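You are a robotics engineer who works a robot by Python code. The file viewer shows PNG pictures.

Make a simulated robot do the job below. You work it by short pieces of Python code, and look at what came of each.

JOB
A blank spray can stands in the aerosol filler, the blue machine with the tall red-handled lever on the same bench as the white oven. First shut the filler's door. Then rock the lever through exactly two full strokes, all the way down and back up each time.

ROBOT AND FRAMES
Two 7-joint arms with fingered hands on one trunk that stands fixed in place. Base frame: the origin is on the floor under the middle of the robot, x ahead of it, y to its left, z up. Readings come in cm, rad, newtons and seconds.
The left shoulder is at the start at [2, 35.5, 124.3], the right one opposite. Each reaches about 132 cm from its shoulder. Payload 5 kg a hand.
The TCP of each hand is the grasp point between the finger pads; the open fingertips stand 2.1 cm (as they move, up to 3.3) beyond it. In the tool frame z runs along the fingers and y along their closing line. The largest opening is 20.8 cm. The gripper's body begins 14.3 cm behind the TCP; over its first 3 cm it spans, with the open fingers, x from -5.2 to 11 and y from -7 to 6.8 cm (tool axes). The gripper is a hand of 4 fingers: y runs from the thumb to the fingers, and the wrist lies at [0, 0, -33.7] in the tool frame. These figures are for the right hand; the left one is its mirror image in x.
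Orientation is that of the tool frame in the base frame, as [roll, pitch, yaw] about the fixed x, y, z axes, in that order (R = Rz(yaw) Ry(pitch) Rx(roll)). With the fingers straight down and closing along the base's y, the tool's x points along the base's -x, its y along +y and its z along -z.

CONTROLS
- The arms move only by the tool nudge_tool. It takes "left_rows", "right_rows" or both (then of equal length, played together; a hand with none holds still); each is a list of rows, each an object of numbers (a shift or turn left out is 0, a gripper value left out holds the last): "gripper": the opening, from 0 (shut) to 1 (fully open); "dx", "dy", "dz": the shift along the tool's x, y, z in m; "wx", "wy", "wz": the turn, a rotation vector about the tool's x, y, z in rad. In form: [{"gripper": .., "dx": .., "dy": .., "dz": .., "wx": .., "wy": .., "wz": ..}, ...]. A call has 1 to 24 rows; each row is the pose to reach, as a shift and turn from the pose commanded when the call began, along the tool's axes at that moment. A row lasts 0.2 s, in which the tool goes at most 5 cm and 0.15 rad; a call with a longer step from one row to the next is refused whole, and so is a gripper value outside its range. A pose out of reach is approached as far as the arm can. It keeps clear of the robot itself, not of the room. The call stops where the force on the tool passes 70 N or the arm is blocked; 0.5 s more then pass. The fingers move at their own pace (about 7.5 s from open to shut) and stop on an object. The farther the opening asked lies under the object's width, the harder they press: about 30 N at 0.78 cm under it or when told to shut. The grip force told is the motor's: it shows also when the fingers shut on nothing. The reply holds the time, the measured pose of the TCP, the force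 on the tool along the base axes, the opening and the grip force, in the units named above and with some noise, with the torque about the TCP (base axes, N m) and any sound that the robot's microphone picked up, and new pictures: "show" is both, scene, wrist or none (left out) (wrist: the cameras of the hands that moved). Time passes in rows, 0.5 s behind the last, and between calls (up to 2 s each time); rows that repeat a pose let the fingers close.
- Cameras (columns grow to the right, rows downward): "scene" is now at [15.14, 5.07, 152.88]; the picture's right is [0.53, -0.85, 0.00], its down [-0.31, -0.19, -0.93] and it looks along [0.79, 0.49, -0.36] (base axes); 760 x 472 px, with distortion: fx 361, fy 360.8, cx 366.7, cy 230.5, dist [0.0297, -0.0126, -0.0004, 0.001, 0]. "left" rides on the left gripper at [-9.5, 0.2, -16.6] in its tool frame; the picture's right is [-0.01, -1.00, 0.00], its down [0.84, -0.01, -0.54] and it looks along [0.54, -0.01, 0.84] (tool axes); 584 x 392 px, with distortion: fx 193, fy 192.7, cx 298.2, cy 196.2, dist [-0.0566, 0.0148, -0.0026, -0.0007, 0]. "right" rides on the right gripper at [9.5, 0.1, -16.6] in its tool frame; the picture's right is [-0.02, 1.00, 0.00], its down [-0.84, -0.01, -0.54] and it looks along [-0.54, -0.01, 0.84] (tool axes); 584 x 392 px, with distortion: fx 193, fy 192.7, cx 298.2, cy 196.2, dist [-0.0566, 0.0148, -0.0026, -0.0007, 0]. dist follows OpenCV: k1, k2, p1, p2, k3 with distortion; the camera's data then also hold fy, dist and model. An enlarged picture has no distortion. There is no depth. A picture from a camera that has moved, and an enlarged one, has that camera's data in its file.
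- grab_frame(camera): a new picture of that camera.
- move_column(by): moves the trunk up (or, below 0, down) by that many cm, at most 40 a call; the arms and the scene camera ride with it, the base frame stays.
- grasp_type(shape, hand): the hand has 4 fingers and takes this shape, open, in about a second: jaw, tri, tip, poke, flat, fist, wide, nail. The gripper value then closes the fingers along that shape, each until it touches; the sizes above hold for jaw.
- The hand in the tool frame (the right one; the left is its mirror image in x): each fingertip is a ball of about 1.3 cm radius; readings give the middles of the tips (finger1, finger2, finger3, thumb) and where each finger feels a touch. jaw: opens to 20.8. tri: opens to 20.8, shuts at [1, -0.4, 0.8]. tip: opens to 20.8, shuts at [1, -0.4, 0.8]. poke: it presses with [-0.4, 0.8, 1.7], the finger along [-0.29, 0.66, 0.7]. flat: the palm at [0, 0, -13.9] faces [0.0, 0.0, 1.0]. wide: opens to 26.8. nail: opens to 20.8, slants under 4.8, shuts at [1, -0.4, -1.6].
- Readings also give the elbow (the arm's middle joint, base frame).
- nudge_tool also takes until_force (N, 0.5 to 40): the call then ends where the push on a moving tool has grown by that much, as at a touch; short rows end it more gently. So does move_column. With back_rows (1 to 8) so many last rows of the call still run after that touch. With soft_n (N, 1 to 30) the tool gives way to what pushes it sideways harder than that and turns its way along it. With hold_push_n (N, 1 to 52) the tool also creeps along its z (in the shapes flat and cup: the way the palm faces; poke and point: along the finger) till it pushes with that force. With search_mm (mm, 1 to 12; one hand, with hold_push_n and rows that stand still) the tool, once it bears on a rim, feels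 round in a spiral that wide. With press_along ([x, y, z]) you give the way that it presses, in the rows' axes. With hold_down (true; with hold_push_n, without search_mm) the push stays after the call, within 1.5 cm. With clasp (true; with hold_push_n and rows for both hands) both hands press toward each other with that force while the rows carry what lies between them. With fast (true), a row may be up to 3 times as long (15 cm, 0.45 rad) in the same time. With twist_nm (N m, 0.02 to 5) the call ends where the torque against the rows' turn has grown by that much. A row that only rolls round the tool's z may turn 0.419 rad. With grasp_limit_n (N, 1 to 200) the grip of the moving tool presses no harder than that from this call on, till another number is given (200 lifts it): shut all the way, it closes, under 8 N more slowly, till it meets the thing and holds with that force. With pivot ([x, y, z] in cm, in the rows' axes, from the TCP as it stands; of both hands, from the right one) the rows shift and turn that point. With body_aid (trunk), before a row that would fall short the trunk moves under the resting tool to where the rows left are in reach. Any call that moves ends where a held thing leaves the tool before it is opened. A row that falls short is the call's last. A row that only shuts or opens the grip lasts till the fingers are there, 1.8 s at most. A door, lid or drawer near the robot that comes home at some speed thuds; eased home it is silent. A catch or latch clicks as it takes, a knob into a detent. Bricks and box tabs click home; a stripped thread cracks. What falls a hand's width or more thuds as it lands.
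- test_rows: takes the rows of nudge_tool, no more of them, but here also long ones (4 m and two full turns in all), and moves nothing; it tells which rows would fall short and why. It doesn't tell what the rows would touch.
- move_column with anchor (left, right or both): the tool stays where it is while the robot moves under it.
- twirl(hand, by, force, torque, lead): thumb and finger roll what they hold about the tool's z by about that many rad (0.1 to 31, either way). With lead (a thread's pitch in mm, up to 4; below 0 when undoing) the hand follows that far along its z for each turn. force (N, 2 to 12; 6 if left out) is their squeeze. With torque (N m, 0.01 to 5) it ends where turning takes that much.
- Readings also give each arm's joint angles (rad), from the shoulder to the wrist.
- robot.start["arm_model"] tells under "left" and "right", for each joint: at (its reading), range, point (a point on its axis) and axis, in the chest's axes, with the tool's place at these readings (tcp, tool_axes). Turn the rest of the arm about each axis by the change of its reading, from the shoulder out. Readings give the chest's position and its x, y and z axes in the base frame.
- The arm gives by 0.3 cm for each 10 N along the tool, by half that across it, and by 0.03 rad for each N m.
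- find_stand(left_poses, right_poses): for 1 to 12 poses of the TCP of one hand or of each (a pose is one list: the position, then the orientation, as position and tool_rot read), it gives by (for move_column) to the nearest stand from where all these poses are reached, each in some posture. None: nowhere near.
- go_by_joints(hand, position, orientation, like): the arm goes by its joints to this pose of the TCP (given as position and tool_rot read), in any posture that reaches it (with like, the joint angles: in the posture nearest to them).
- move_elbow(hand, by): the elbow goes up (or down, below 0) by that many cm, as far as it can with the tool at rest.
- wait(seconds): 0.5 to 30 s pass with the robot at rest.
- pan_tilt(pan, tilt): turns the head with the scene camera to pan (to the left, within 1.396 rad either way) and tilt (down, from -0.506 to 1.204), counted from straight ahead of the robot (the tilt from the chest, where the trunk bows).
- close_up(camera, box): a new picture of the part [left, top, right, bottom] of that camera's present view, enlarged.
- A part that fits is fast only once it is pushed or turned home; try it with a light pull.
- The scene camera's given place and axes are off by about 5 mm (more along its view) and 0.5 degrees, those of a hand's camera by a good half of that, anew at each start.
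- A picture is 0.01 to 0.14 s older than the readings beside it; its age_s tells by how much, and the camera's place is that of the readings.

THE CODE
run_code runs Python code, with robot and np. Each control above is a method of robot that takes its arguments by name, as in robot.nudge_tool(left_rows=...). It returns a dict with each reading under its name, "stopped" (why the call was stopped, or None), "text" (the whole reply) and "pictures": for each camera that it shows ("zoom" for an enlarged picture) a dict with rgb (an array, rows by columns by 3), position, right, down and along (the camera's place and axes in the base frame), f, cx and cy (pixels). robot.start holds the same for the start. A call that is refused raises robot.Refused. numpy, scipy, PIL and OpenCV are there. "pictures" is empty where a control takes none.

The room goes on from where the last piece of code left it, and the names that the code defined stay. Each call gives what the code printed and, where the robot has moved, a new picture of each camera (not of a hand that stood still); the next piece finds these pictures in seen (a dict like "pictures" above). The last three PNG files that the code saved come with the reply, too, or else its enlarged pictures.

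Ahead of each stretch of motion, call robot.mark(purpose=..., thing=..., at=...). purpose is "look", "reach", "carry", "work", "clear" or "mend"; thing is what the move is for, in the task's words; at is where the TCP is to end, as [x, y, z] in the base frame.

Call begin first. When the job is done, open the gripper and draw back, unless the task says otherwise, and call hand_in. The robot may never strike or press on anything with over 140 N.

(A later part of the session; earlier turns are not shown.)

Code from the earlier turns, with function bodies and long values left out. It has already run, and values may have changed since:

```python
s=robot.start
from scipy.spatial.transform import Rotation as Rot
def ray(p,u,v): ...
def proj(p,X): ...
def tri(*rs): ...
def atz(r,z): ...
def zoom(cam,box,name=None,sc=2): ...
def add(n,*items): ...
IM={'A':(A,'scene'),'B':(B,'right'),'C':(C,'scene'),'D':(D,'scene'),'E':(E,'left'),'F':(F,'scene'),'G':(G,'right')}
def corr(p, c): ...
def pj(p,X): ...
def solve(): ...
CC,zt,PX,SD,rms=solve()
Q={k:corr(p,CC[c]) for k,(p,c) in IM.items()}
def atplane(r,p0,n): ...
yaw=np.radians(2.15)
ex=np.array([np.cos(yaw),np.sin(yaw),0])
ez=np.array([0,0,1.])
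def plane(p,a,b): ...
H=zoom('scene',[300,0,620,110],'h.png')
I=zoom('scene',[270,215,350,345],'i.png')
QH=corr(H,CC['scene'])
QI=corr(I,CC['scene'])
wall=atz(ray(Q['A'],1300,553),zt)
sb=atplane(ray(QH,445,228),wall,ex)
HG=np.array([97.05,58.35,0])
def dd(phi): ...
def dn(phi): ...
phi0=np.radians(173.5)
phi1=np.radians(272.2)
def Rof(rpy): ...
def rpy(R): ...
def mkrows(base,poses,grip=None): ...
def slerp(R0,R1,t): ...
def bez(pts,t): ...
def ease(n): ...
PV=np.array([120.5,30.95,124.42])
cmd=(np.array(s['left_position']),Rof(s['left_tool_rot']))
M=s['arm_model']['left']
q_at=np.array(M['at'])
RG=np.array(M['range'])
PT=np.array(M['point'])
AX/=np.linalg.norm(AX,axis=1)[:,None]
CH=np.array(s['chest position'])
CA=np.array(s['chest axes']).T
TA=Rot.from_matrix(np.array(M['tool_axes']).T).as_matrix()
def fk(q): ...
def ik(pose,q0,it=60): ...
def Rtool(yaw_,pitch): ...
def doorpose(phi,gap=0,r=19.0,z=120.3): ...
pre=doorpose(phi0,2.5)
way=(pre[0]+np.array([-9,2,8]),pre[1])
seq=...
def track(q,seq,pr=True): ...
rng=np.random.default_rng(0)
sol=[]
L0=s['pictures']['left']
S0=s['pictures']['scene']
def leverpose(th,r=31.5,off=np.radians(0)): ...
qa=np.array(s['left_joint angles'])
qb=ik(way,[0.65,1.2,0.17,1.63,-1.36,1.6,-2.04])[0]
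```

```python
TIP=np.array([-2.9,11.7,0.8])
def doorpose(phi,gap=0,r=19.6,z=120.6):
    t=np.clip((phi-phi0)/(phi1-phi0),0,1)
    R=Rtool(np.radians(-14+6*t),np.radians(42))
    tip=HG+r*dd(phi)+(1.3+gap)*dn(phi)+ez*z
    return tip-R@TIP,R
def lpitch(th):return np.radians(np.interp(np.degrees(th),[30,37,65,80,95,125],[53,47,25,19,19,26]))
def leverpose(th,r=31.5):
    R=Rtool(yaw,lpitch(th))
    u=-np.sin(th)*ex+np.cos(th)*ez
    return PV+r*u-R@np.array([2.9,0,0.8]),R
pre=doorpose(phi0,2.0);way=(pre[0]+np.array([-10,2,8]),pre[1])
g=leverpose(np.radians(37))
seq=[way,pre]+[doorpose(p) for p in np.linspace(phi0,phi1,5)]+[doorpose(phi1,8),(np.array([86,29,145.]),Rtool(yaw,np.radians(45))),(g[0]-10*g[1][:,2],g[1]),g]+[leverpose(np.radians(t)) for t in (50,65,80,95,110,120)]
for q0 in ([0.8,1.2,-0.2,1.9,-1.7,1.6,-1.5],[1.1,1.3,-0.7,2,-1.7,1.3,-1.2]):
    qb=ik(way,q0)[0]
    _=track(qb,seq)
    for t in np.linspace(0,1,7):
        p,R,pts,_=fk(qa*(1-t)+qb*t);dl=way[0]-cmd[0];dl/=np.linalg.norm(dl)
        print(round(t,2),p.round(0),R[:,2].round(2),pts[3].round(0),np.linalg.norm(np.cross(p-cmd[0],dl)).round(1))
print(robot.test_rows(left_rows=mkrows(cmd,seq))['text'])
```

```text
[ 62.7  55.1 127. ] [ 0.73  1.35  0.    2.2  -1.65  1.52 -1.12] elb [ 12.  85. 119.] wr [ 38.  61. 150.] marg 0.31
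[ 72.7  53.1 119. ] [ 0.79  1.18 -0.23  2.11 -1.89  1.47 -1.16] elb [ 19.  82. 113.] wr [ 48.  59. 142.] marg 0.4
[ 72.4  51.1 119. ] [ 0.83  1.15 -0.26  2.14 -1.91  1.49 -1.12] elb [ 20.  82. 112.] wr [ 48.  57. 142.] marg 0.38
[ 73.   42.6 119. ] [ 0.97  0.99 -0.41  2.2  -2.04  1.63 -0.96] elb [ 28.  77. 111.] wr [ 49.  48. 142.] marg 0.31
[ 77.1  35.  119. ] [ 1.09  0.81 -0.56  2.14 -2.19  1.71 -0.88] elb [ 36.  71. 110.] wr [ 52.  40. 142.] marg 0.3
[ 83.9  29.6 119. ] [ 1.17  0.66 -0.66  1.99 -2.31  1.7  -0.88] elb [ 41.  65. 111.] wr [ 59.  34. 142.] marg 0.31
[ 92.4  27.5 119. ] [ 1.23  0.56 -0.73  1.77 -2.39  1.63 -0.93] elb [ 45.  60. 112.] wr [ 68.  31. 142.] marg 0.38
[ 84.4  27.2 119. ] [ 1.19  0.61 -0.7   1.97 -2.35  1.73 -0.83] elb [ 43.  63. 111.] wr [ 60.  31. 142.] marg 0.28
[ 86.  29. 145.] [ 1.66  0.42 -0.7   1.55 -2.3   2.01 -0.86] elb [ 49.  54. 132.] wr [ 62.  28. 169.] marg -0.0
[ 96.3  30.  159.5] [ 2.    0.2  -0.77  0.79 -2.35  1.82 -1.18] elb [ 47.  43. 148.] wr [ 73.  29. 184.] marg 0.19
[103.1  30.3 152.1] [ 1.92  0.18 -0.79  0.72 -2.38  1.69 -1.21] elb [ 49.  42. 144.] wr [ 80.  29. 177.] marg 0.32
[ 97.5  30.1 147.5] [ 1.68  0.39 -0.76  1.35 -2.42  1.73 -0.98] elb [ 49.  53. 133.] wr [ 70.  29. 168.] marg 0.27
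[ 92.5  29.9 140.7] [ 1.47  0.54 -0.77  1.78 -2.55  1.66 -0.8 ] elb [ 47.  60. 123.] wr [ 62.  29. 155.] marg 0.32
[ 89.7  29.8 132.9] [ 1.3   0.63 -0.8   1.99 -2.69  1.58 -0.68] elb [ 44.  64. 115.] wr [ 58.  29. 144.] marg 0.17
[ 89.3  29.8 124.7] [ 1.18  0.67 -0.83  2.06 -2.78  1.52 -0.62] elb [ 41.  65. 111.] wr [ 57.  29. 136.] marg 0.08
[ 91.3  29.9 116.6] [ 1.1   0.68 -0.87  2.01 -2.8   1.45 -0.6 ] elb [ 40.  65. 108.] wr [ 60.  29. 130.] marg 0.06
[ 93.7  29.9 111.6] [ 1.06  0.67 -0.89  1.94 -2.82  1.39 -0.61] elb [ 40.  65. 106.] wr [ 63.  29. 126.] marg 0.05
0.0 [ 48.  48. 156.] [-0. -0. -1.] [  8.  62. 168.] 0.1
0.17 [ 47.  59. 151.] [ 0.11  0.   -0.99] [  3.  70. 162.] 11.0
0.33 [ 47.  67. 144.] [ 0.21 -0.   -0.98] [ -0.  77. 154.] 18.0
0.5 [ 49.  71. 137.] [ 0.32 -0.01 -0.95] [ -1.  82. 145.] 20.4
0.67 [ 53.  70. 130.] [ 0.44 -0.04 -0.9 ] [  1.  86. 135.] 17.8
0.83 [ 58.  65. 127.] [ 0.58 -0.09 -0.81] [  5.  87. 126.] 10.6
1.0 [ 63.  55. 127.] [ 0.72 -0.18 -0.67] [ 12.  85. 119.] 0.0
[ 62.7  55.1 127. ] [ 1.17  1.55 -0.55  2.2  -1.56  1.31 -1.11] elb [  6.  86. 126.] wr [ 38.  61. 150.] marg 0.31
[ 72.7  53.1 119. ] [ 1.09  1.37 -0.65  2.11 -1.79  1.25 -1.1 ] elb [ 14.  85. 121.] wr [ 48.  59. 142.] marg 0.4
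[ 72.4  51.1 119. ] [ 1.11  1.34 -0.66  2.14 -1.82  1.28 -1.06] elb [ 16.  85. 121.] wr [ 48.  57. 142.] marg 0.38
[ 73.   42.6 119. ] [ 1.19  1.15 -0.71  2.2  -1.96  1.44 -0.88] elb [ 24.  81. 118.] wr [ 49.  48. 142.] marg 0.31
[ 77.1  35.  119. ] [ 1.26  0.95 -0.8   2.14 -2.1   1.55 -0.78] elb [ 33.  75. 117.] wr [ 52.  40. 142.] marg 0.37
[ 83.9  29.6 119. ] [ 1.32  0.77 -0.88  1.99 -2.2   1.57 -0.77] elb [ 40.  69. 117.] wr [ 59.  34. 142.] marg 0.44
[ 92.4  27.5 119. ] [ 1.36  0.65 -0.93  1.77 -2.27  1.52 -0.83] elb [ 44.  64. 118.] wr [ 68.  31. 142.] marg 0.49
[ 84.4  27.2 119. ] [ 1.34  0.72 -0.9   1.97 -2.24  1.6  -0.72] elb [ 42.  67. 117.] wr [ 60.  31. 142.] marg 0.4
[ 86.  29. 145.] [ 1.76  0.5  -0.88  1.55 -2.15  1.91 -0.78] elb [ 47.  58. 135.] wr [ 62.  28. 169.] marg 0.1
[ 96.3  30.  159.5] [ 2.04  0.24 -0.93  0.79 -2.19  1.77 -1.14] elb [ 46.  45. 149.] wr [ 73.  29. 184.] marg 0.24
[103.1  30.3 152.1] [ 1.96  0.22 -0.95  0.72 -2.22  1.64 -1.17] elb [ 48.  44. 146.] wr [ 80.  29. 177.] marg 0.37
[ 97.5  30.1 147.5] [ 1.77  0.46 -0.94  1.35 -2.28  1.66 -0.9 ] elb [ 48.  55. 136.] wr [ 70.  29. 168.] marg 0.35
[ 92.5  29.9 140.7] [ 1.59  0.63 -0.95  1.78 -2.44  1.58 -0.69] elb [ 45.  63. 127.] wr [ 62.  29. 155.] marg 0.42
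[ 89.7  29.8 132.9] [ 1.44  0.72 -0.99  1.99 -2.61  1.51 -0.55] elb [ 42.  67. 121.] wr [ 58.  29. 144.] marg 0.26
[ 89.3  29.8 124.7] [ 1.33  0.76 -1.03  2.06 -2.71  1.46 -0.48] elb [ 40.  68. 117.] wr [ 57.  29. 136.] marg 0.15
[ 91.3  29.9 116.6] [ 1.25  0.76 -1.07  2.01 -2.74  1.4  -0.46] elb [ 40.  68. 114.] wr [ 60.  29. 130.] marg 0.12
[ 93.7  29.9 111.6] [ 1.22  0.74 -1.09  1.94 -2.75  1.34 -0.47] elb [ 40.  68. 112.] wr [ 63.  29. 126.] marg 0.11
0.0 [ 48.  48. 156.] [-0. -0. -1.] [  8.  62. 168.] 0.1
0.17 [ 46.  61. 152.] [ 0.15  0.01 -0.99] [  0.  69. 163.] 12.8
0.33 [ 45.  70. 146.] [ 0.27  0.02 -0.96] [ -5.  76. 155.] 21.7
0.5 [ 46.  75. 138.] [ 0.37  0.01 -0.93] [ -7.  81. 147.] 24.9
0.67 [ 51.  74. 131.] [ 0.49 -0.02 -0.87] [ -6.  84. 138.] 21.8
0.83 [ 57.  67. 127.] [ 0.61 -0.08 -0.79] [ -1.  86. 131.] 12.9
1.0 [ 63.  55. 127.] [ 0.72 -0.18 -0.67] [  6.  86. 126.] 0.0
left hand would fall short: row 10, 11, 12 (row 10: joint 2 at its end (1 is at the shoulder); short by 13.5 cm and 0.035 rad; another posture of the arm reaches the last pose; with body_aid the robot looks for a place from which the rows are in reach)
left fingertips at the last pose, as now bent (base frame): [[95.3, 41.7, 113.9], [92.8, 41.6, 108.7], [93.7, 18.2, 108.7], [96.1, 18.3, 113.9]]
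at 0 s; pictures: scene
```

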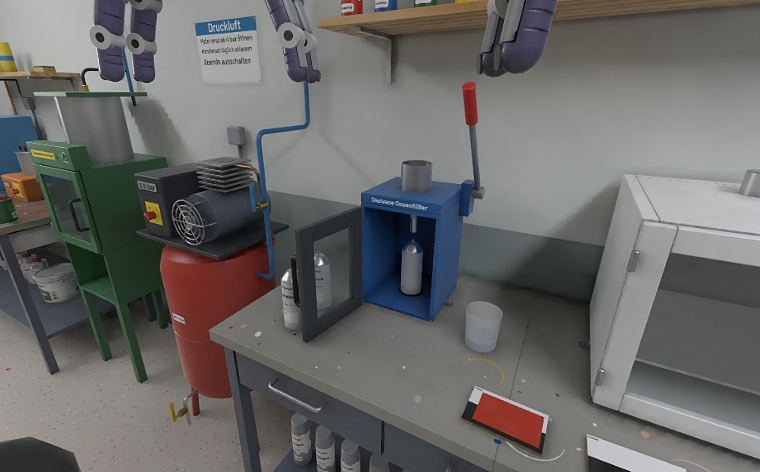

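```python
way=(np.array([65.,57.5,127.]),Rtool(np.radians(-22),np.radians(43)))
qb=ik(way,[0.62,1.3,0.1,2.0,-1.5,1.55,-1.4])[0];print(qb,fk(qb)[2][3])
dl=way[0]-cmd[0];dl/=np.linalg.norm(dl)
print([np.linalg.norm(np.cross(fk(qa*(1-t)+qb*t)[0]-cmd[0],dl)).round(1) for t in np.linspace(0,1,7)])
robot.mark(purpose='reach',thing="the filler's door",at=[float(v) for v in pre[0].round(1)])
r=robot.go_by_joints(hand='left',position=way[0].tolist(),orientation=rpy(way[1]).tolist(),like=qb.tolist())
print(r['text']);cmd=way
print(robot.test_rows(left_rows=mkrows(cmd,seq[1:]))['text'])
```

```text
[ 0.732  1.316  0.006  2.06  -1.57   1.523 -1.363] [ 13.32   84.884 117.333]
[np.float64(0.1), np.float64(10.9), np.float64(17.9), np.float64(20.4), np.float64(17.9), np.float64(10.7), np.float64(0.0)]
time_s: 3.6
left_position: [64.85, 57.49, 127.02]
left_tool_rot: [3.14, 0.82, 2.76]
left_contact_force: [0.0, -0.5, -0.6]
left_torque: [-0.03, -0.12, 0.06]
left_opening: 20.79
left_gripper_force: 0.1
left_shape: jaw
left_fingertips: [[-2.85, 11.71, 0.81], [2.91, 11.65, 0.81], [2.89, -11.74, 0.8], [-2.9, -11.67, 0.74]]
left_joint angles: [0.407, 1.847, -0.023, 2.063, -1.237, 0.969, -1.457]
left_elbow: [-0.02, 84.47, 138.24]
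right_position: [46.67, -0.04, 155.98]
right_tool_rot: [3.14, 0.0, -2.698]
right_contact_force: [-0.4, -0.2, -0.5]
right_torque: [0.1, -0.03, -0.01]
right_opening: 20.79
right_gripper_force: 0.0
right_shape: jaw
right_fingertips: [[2.9, 11.53, 0.88], [-2.97, 11.55, 0.9], [-2.84, -11.59, 0.89], [2.88, -11.65, 0.76]]
right_joint angles: [2.562, 0.119, -1.611, 1.129, -0.653, 2.011, 2.335]
right_elbow: [30.15, -38.01, 167.05]
trunk travel left (down, up): [-62.1, 0.0]
chest position: [-0.05, 0.03, 124.35]
chest axes: [[1.0, 0.0, 0.001], [0.0, 1.0, 0.0001], [-0.001, -0.0001, 1.0]]
head pan, tilt: [0.555, 0.372]
left hand would fall short: row 9, 10, 11 (row 9: joint 2 at its end (1 is at the shoulder); short by 13.6 cm and 0.035 rad; another posture of the arm reaches the last pose; with body_aid the robot looks for a place from which the rows are in reach)
left fingertips at the last pose, as now bent (base frame): [[95.2, 41.7, 113.9], [92.8, 41.6, 108.7], [93.7, 18.2, 108.7], [96.1, 18.3, 113.9]]
at 4 s; pictures: scene, left
```

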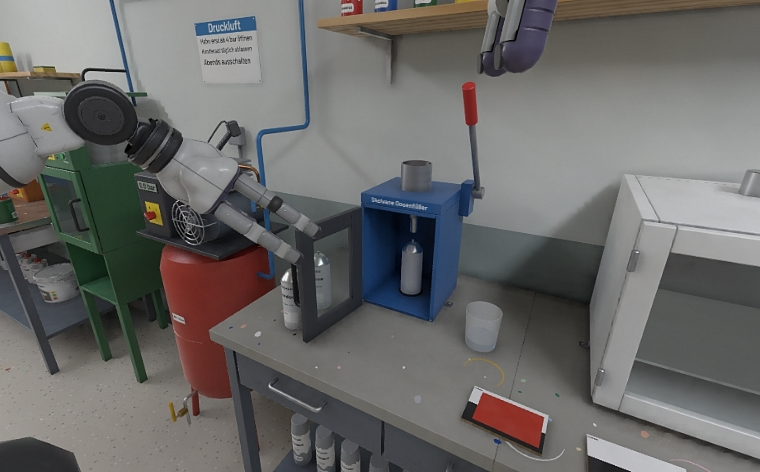

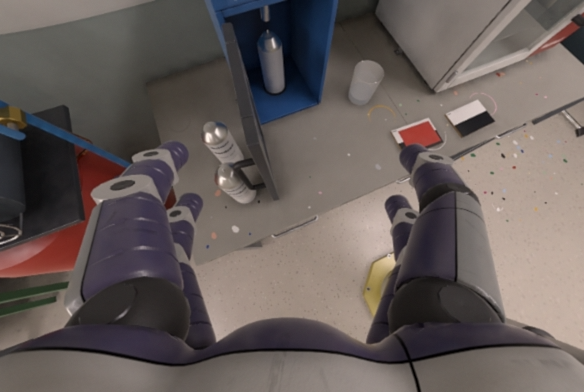

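```python
J=zoom('left',[190,0,450,245],'j.png',3)
def selfmotion(q,pose,sg,n=200,step=0.04):
    out=[];prev=None;q=ik(pose,q)[0]
    for i in range(n):
        p,R,pts,axs=fk(q);Jm=np.r_[(np.cross(axs,p-pts)/50).T,axs.T]
        v=np.linalg.svd(Jm)[2][-1]
        if prev is None:v=v*sg*np.sign(fk(q+1e-3*v)[2][3][2]-pts[3][2])
        elif v@prev<0:v=-v
        prev=v;q=ik(pose,q+step*v)[0]
        if (q<RG[:,0]).any() or (q>RG[:,1]).any():break
        out.append(q)
    return out
qn=np.array(r['left_joint angles'])
for q in selfmotion(qn,way,-1)[::8]:print(q.round(2),fk(q)[2][3].round(0))
print()
qs=track(qn,seq[1:8])
for k in (0,2):
  print(k)
  for q in selfmotion(qs[k],seq[1+k],-1)[::8]:print(q.round(2),fk(q)[2][3].round(0))
```

```text
[ 0.4   1.82 -0.    2.06 -1.25  0.99 -1.45] [  0.  85. 138.]
[ 0.33  1.67  0.17  2.06 -1.36  1.15 -1.4 ] [  4.  86. 131.]
[ 0.13  1.62  0.4   2.06 -1.4   1.2  -1.39] [  5.  86. 129.]
[-0.09  1.61  0.63  2.06 -1.41  1.22 -1.39] [  5.  86. 128.]
[-0.31  1.6   0.86  2.06 -1.41  1.23 -1.39] [  6.  86. 128.]
[-0.53  1.59  1.09  2.06 -1.42  1.24 -1.39] [  6.  86. 127.]
[-0.76  1.59  1.32  2.06 -1.42  1.25 -1.38] [  6.  86. 127.]
[-0.98  1.59  1.55  2.06 -1.42  1.25 -1.38] [  6.  86. 127.]

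[ 72.7  53.1 119. ] [-0.05  2.04  0.15  2.11 -1.52  0.63 -1.04] elb [  7.  81. 148.] wr [ 48.  59. 142.] marg 0.4
[ 72.4  51.1 119. ] [-0.08  2.07  0.17  2.14 -1.54  0.61 -0.97] elb [  7.  80. 149.] wr [ 48.  57. 142.] marg 0.38
[ 73.   42.6 119. ] [-0.21  2.24  0.3   2.2  -1.71  0.57 -0.61] elb [ 12.  75. 155.] wr [ 49.  48. 142.] marg 0.31
[ 77.1  35.  119. ] [-0.38  2.41  0.45  2.14 -1.79  0.56 -0.36] elb [ 19.  68. 160.] wr [ 52.  40. 142.] marg 0.15
[ 83.9  29.6 119. ] [-0.52  2.57  0.55  1.99 -1.77  0.55 -0.29] elb [ 26.  62. 161.] wr [ 59.  34. 142.] marg -0.0
[ 92.4  27.5 119. ] [-0.65  2.67  0.59  1.77 -1.65  0.54 -0.38] elb [ 32.  57. 160.] wr [ 68.  31. 142.] marg -0.11
[ 84.4  27.2 119. ] [-0.53  2.62  0.57  1.97 -1.78  0.58 -0.21] elb [ 28.  59. 162.] wr [ 60.  31. 142.] marg -0.06
0
[-0.06  2.02  0.17  2.11 -1.53  0.65 -1.04] [  7.  81. 147.]
[-0.17  1.87  0.36  2.11 -1.61  0.81 -1.04] [  8.  84. 140.]
[-0.34  1.79  0.59  2.11 -1.65  0.91 -1.04] [  9.  85. 136.]
[-0.54  1.74  0.83  2.11 -1.68  0.98 -1.05] [ 10.  85. 133.]
[-0.75  1.72  1.06  2.11 -1.7   1.02 -1.06] [ 11.  85. 131.]
[-0.96  1.71  1.3   2.11 -1.71  1.06 -1.06] [ 11.  86. 130.]
2
[-0.22  2.22  0.32  2.2  -1.71  0.59 -0.61] [ 12.  75. 155.]
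[-0.34  2.08  0.52  2.2  -1.75  0.76 -0.66] [ 14.  79. 148.]
[-0.5   1.98  0.73  2.2  -1.78  0.88 -0.69] [ 15.  81. 143.]
[-0.69  1.92  0.96  2.2  -1.81  0.98 -0.72] [ 16.  82. 139.]
[-0.89  1.88  1.2   2.2  -1.83  1.06 -0.74] [ 18.  83. 135.]
[-1.09  1.87  1.43  2.2  -1.85  1.12 -0.76] [ 19.  83. 132.]
at 4 s; pictures: j.png
```

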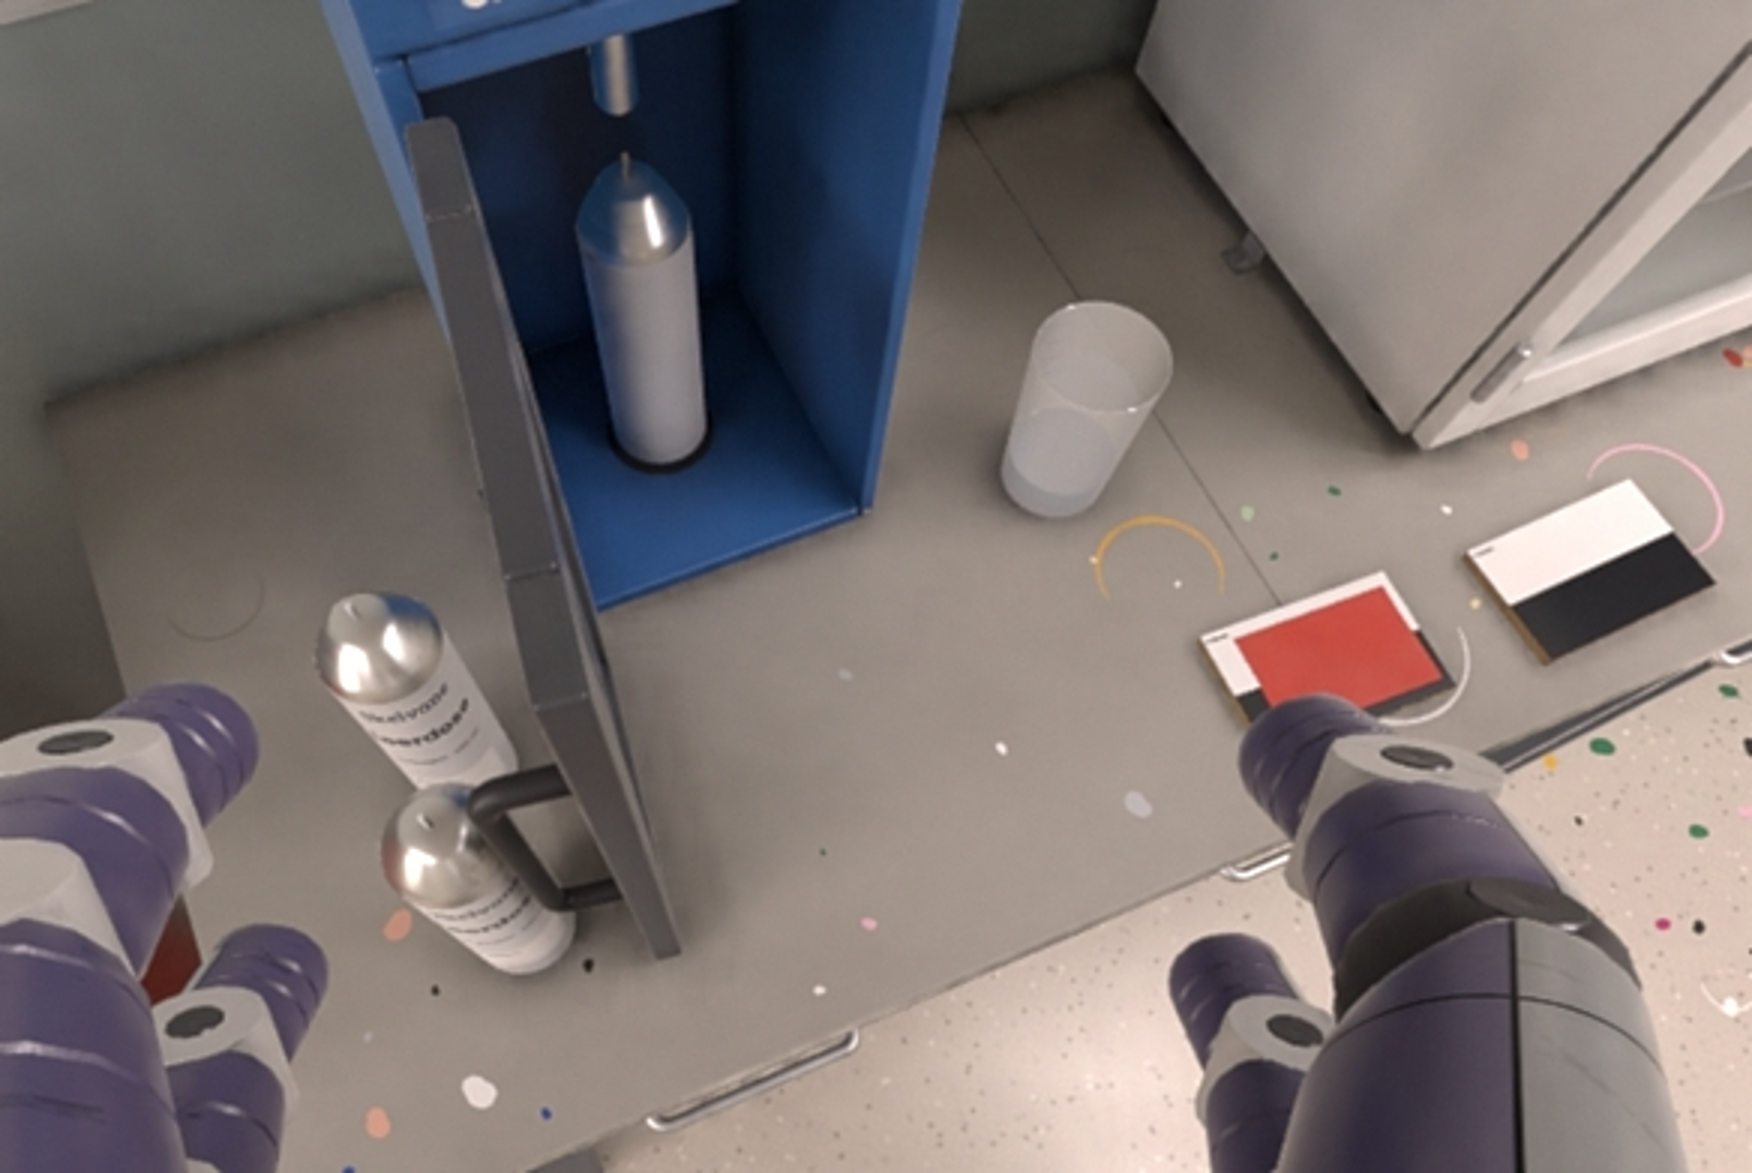

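```python
IM['J']=(J,'left')
for n,uv in {'t_w1':(819,990),'t_pink':(869,923),'t_g1':(822,852),'t_w2':(1001,748),'t_grey':(1138,803),'t_spot':(845,674),'t_cream':(1093,560),'t_w3':(1178,583),'t_lg':(1247,513),'t_g2':(1274,556),'t_g3':(1334,491),'t_cr2':(1475,603),'t_blue2':(546,1113),'t_bigw':(479,1091),'t_black':(588,965),'screwR':(866,511),'can_tip':(625,154),'door_top_seam_in':(556,567),'door_top_seam2_in':(472,208),'can2_tip':(351,606)}.items():add(n,('J',*uv))
CC,zt,PX,SD,rms=solve();print(CC,zt,rms)
for n in PX:
    if not n.startswith('t_'):print(n,PX[n].round(2),SD[n].round(2))
Q={k:corr(p,CC[c]) for k,(p,c) in IM.items()}
zd=PX['door_top_seam_in'][2]
print([atz(ray(Q['J'],*uv),zd) for uv in [(533,706),(587,695),(405,126),(455,119)]])
print('handle',tri(ray(Q['J'],487,800),ray(corr(I,CC['scene']),637,315)))
def doorpose(phi,gap=0,r=19.6,z=120.6,y0=-14,y1=-8,pt=42):
    t=np.clip((phi-phi0)/(phi1-phi0),0,1)
    R=Rtool(np.radians(y0+(y1-y0)*t),np.radians(pt))
    tip=HG+r*dd(phi)+(1.3+gap)*dn(phi)+ez*z
    return tip-R@TIP,R
for y0,pt in [(-22,42),(-30,42),(-40,42),(-22,30),(-30,30),(-40,30),(-50,36)]:
    k=dict(y0=y0,pt=pt)
    sq=[doorpose(phi0,3,**k)]+[doorpose(p,**k) for p in np.linspace(phi0,phi1,5)]+[doorpose(phi1,8,**k)]+seq[8:]
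    print(y0,pt,(sq[0][0]-33.7*sq[0][1][:,2]).round(0),robot.test_rows(left_rows=mkrows(cmd,sq))['text'].split('\n')[0])
print(way[0]-33.7*way[1][:,2])
```

```text
{'scene': array([ 0.264, -0.109, -0.689,  0.005,  0.003,  0.001]), 'right': array([ 0.119,  0.257,  0.322, -0.002,  0.003,  0.001]), 'left': array([ 0.572,  0.096, -0.66 , -0.001,  0.003,  0.001])} 90.49258342734183 0.6223842543154954
top_FL [ 99.03  58.05 126.24] [0.4  0.36 0.28]
top_FR [ 99.46  34.43 126.47] [0.36 0.23 0.25]
bot_FR [99.9  34.55 90.84] [0.45 0.28 0.48]
screwR [99.9  35.17 91.18] [0.16 0.18 0.25]
screwL [99.59 58.15 90.73] [0.49 0.42 0.52]
tab [111.47  33.4   91.06] [0.56 0.29 0.51]
door_bot_free_in [73.6  59.29 90.92] [0.3  0.37 0.44]
door_bot_hinge_in [96.64 56.57 91.07] [0.46 0.4  0.5 ]
door_top_hinge_in [ 96.02  56.11 123.09] [0.38 0.34 0.28]
door_top_seam_in [ 77.82  58.69 122.85] [0.12 0.17 0.18]
door_top_seam2_in [ 92.36  56.97 122.82] [0.15 0.18 0.18]
can_tip [111.44  46.86 110.15] [0.2  0.19 0.21]
can2_tip [ 90.64  68.03 108.82] [0.18 0.19 0.24]
hub_end [120.12  29.34 125.45] [0.54 0.26 0.3 ]
win_tl [ 77.87  58.65 118.77] [0.28 0.32 0.28]
win_tr [ 91.64  56.57 118.92] [0.35 0.34 0.3 ]
win_br [92.47 57.3  95.11] [0.42 0.39 0.46]
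win_bl [77.96 58.8  95.07] [0.32 0.36 0.42]
blk_bot_FR [117.    32.15 118.65] [0.53 0.27 0.33]
[array([ 73.64,  60.73, 122.85]), array([ 73.42,  59.18, 122.85]), array([ 96.74,  58.08, 122.85]), array([ 96.46,  56.36, 122.85])]
handle (array([ 76.2 ,  64.25, 113.48]), [0.06, 0.06])
-22 42 [ 48.  64. 142.] left hand would fall short: row 9, 10, 11 (row 9: joint 2 at its end (1 is at the shoulder); short by 13.6 cm and 0.035 rad; another posture of the arm reaches the last pose; with body_aid the robot looks for a place from which the rows are in reach)
-30 42 [ 48.  68. 142.] left hand would fall short: row 9, 10, 11 (row 9: joint 2 at its end (1 is at the shoulder); short by 13.5 cm and 0.035 rad; another posture of the arm reaches the last pose; with body_aid the robot looks for a place from which the rows are in reach)
-40 42 [ 49.  74. 142.] left hand would fall short: row 9, 10, 11 (row 9: joint 2 at its end (1 is at the shoulder); short by 13.4 cm and 0.035 rad; another posture of the arm reaches the last pose; with body_aid the robot looks for a place from which the rows are in reach)
-22 30 [ 45.  66. 135.] every row is in reach
-30 30 [ 45.  70. 135.] every row is in reach
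-40 30 [ 47.  76. 135.] every row is in reach
-50 36 [ 50.  80. 139.] every row is in reach
[ 42.148  66.733 149.983]
at 4 s; pictures: scene
```

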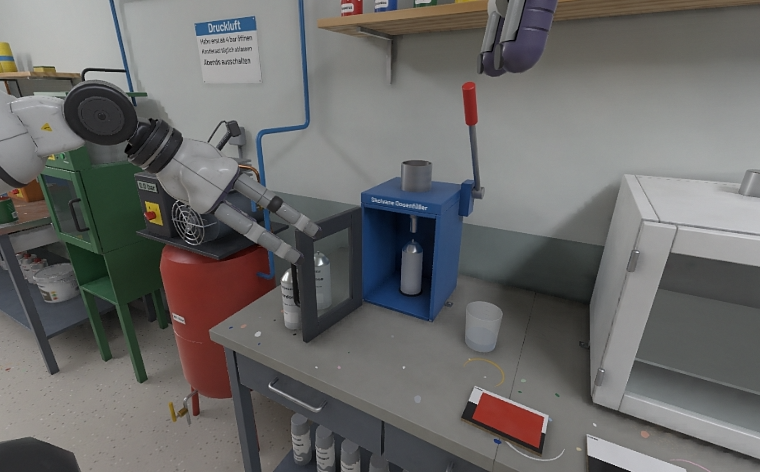

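```python
HG=np.array([96.95,58.15,0]);phi0=np.radians(173.5)
DK=dict(r=20.3,z=121.3,y0=-27,y1=-8,pt=29)
pre=doorpose(phi0,3,**DK);c0=doorpose(phi0,0,**DK)
poses=[]
for t in [0.04,0.13,0.25,0.38,0.51,0.63,0.74,0.84,0.93,1.0]:
    poses.append((bez([way[0],way[0]+[4,-.3,-6],c0[0]+dn(phi0)*3.5,c0[0]],t),slerp(way[1],c0[1],min(1,t/0.84))))
angs=np.cumsum([2.2,2.8,3.4,3.8,4,4,4,4,4,4,3.8,3.2,2.4,1.4])
poses+=[doorpose(phi0+np.radians(a),**DK) for a in angs]
for p,R in poses[:11]:print(p.round(1),(p+R@TIP).round(1),(p+R@[2.9,11.7,.8]).round(1),((p+R@TIP-HG)@dn(phi0)-1.3).round(1))
tq=poses[:11]+[poses[17],poses[23],doorpose(phi1,**DK),doorpose(phi1,8,**DK)]+seq[8:]
t=robot.test_rows(left_rows=mkrows(cmd,tq))['text'];print(t)
def brief(r):
    print('stopped',r['stopped'])
    print('\n'.join(l for l in r['text'].split('\n') if not l.startswith(('right_','chest','trunk','head','left_shape'))))
if 'every row' in t:
    robot.mark(purpose='work',thing="the filler's door",at=[float(v) for v in doorpose(phi1,**DK)[0].round(1)])
    r=robot.nudge_tool(left_rows=mkrows(cmd,poses));brief(r);cmd=poses[-1];phi=phi0+np.radians(angs[-1])
```

```text
[ 65.5  57.5 126.3] [ 72.2  67.3 127.9] [ 68.6  68.8 123.6] 5.0
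[ 66.4  57.3 124.9] [ 73.3  67.1 126.5] [ 69.8  68.6 122.1] 5.0
[ 67.5  57.  123.2] [ 74.4  66.8 125. ] [ 71.   68.2 120.5] 4.7
[ 68.4  56.6 121.8] [ 75.4  66.3 123.6] [ 72.2  67.7 119. ] 4.4
[ 69.1  56.  120.8] [ 76.1  65.7 122.7] [ 73.1  67.  117.9] 3.8
[ 69.5  55.3 120. ] [ 76.6  64.9 122. ] [ 73.8  66.3 117.1] 3.1
[ 69.7  54.6 119.6] [ 76.9  64.1 121.6] [ 74.2  65.4 116.7] 2.3
[ 69.8  53.8 119.3] [ 77.   63.3 121.5] [ 74.5  64.5 116.4] 1.5
[ 69.8  53.  119.2] [ 77.   62.4 121.3] [ 74.5  63.7 116.3] 0.7
[ 69.7  52.3 119.2] [ 76.9  61.7 121.3] [ 74.4  63.  116.2] 0.0
[ 69.7  51.4 119.2] [ 76.8  61.  121.3] [ 74.3  62.2 116.2] -0.8
every row is in reach
left fingertips at the last pose, as now bent (base frame): [[95.2, 41.7, 113.9], [92.8, 41.6, 108.7], [93.7, 18.2, 108.7], [96.1, 18.3, 113.9]]
stopped None
time_s: 8.9
left_position: [75.06, 35.55, 119.22]
left_tool_rot: [3.141, 1.065, 2.828]
left_contact_force: [-0.3, -0.1, 0.3]
left_torque: [0.03, 0.0, 0.07]
left_opening: 20.76
left_gripper_force: 0.1
left_fingertips: [[-2.94, 11.55, 0.8], [2.91, 11.65, 0.81], [2.89, -11.74, 0.8], [-2.9, -11.67, 0.74]]
left_touch: [[-3.51, 11.07, 1.69], -, -, -]
left_joint angles: [0.895, 1.007, -0.475, 2.292, -2.211, 1.335, -0.916]
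left_elbow: [26.29, 77.63, 109.13]
left joints allow a turn about the tool's z of: [2.269, -4.712]
at 9 s; pictures: scene, left
```

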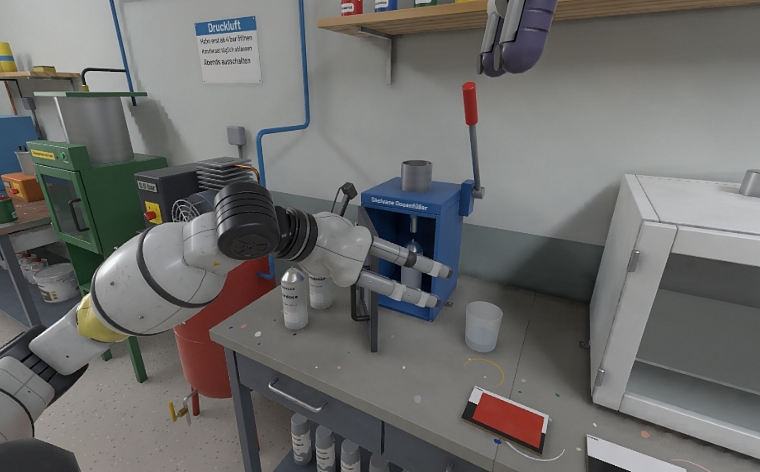

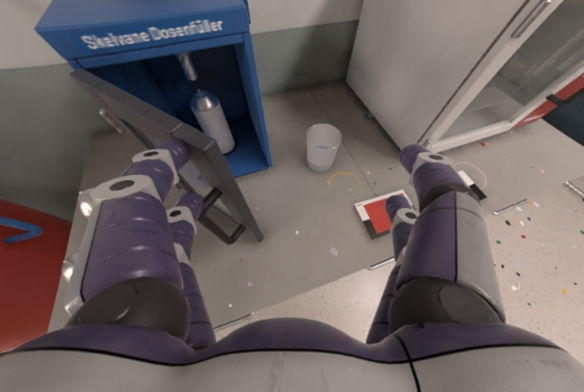

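```python
st=np.array([1.5,2.5]+[3]*12+[2.5,2,1.5,1.2,1,0.9]);st=st/st.sum()*(phi1-phi)
poses=[doorpose(phi+a,**DK) for a in np.cumsum(st)]+[doorpose(phi1,-g_,**DK) for g_ in (0.25,0.5,0.75,1.0)]
r=robot.nudge_tool(left_rows=mkrows(cmd,poses),until_force=7);brief(r)
print('nominal',doorpose(phi1,**DK)[0],'last',poses[-1][0])
K1=zoom('left',[60,60,360,260],'k1.png',2)
K2=zoom('scene',[340,180,500,340],'k2.png',2)
```

```text
stopped stopped in row 22 (left hand): the force on the tool changed by as much as was asked; the commanded pose now lies on the row's line, as far along as the tool got
time_s: 17.9
left_position: [92.52, 26.49, 119.14]
left_tool_rot: [-3.131, 1.061, 3.016]
left_contact_force: [0.0, -0.9, 0.3]
left_torque: [0.03, 0.02, 0.06]
left_opening: 20.75
left_gripper_force: 0.0
left_fingertips: [[-2.93, 11.66, 0.74], [2.91, 11.65, 0.81], [2.89, -11.74, 0.8], [-2.9, -11.67, 0.74]]
left_joint angles: [1.127, 0.609, -0.737, 1.915, -2.567, 1.45, -0.846]
left_elbow: [41.99, 62.66, 108.31]
left joints allow a turn about the tool's z of: [3.142, -4.189]
heard: click
stopped in row 22 (left hand): the force on the tool changed by as much as was asked; the commanded pose now lies on the row's line, as far along as the tool got
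nominal [ 92.717  26.522 119.151] last [ 93.716  26.56  119.151]
at 18 s; pictures: scene, left, k1.png, k2.png
```

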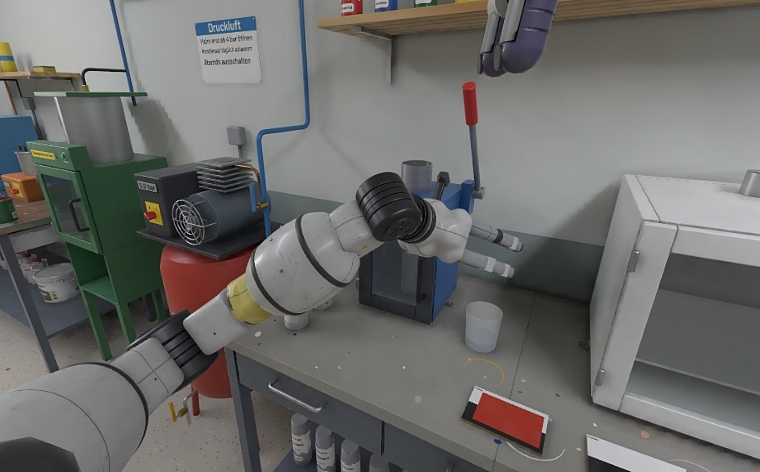

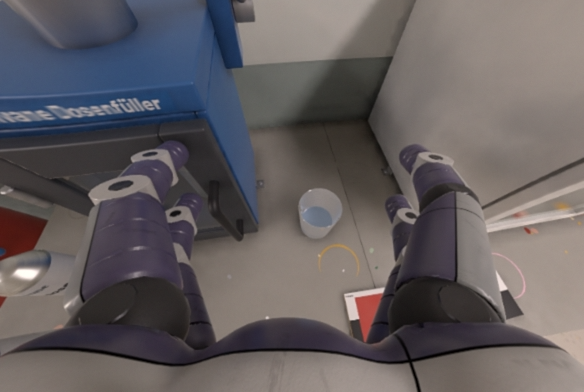

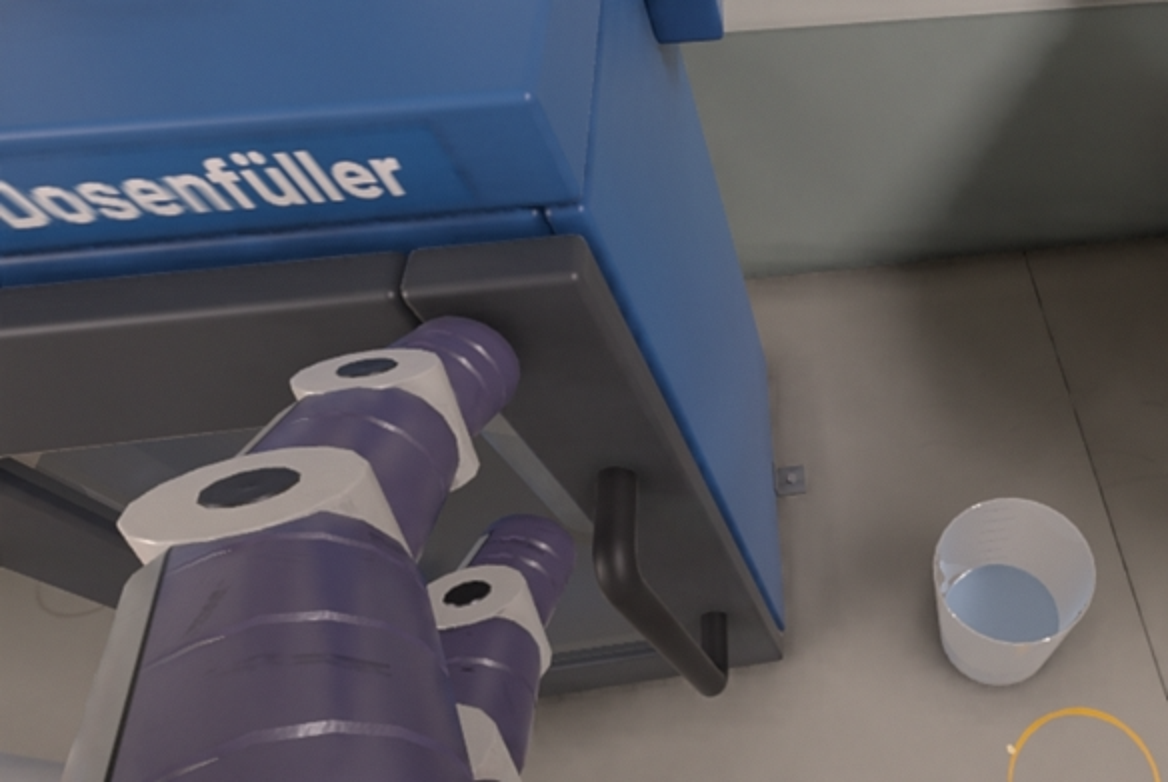

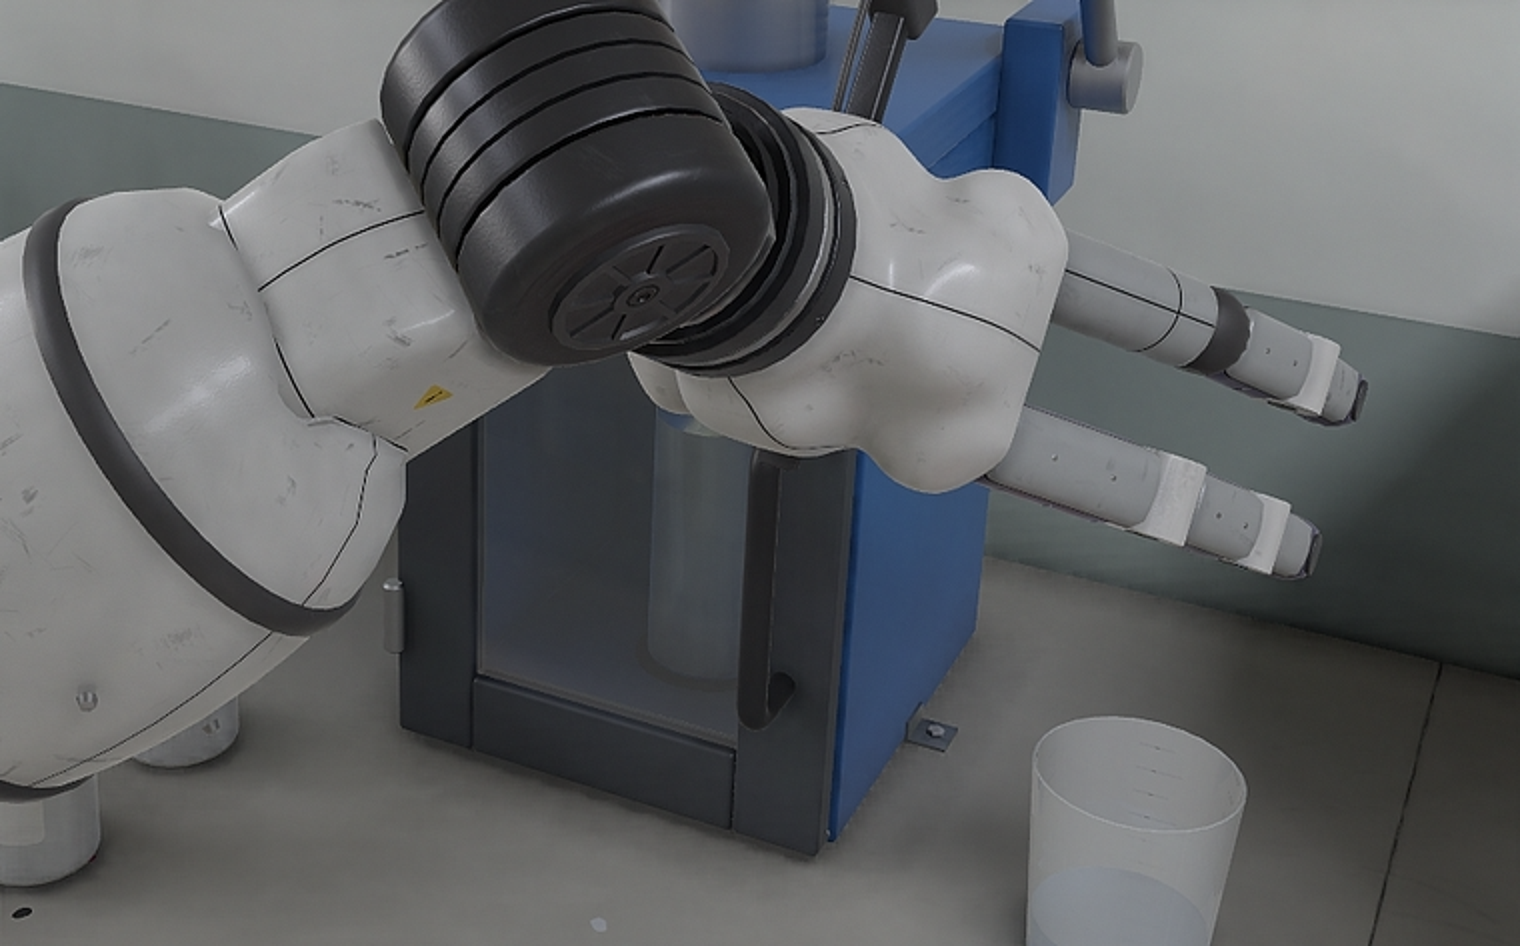

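```python
QK=corr(K1,CC['left'])
a,b=[atz(ray(QK,*uv),122.7) for uv in [(0,345),(577,273)]];print('door',a,b,np.degrees(np.arctan2(*(a-b)[[1,0]])))
a,b=[atz(ray(QK,*uv),126.2) for uv in [(0,137),(528,96)]];print('box',a,b,np.degrees(np.arctan2(*(a-b)[[1,0]])))
K3=zoom('left',[160,0,310,125],'k3.png',2)
K4=zoom('scene',[440,160,510,230],'k4.png',2)
K5=zoom('left',[200,170,420,330],'k5.png',3)
```

```text
door [ 96.98  47.9  122.7 ] [ 98.    34.56 122.7 ] 94.37242891587779
box [ 99.39  45.34 126.2 ] [ 99.85  34.43 126.2 ] 92.41434071634698
at 18 s; pictures: k3.png, k4.png, k5.png
```

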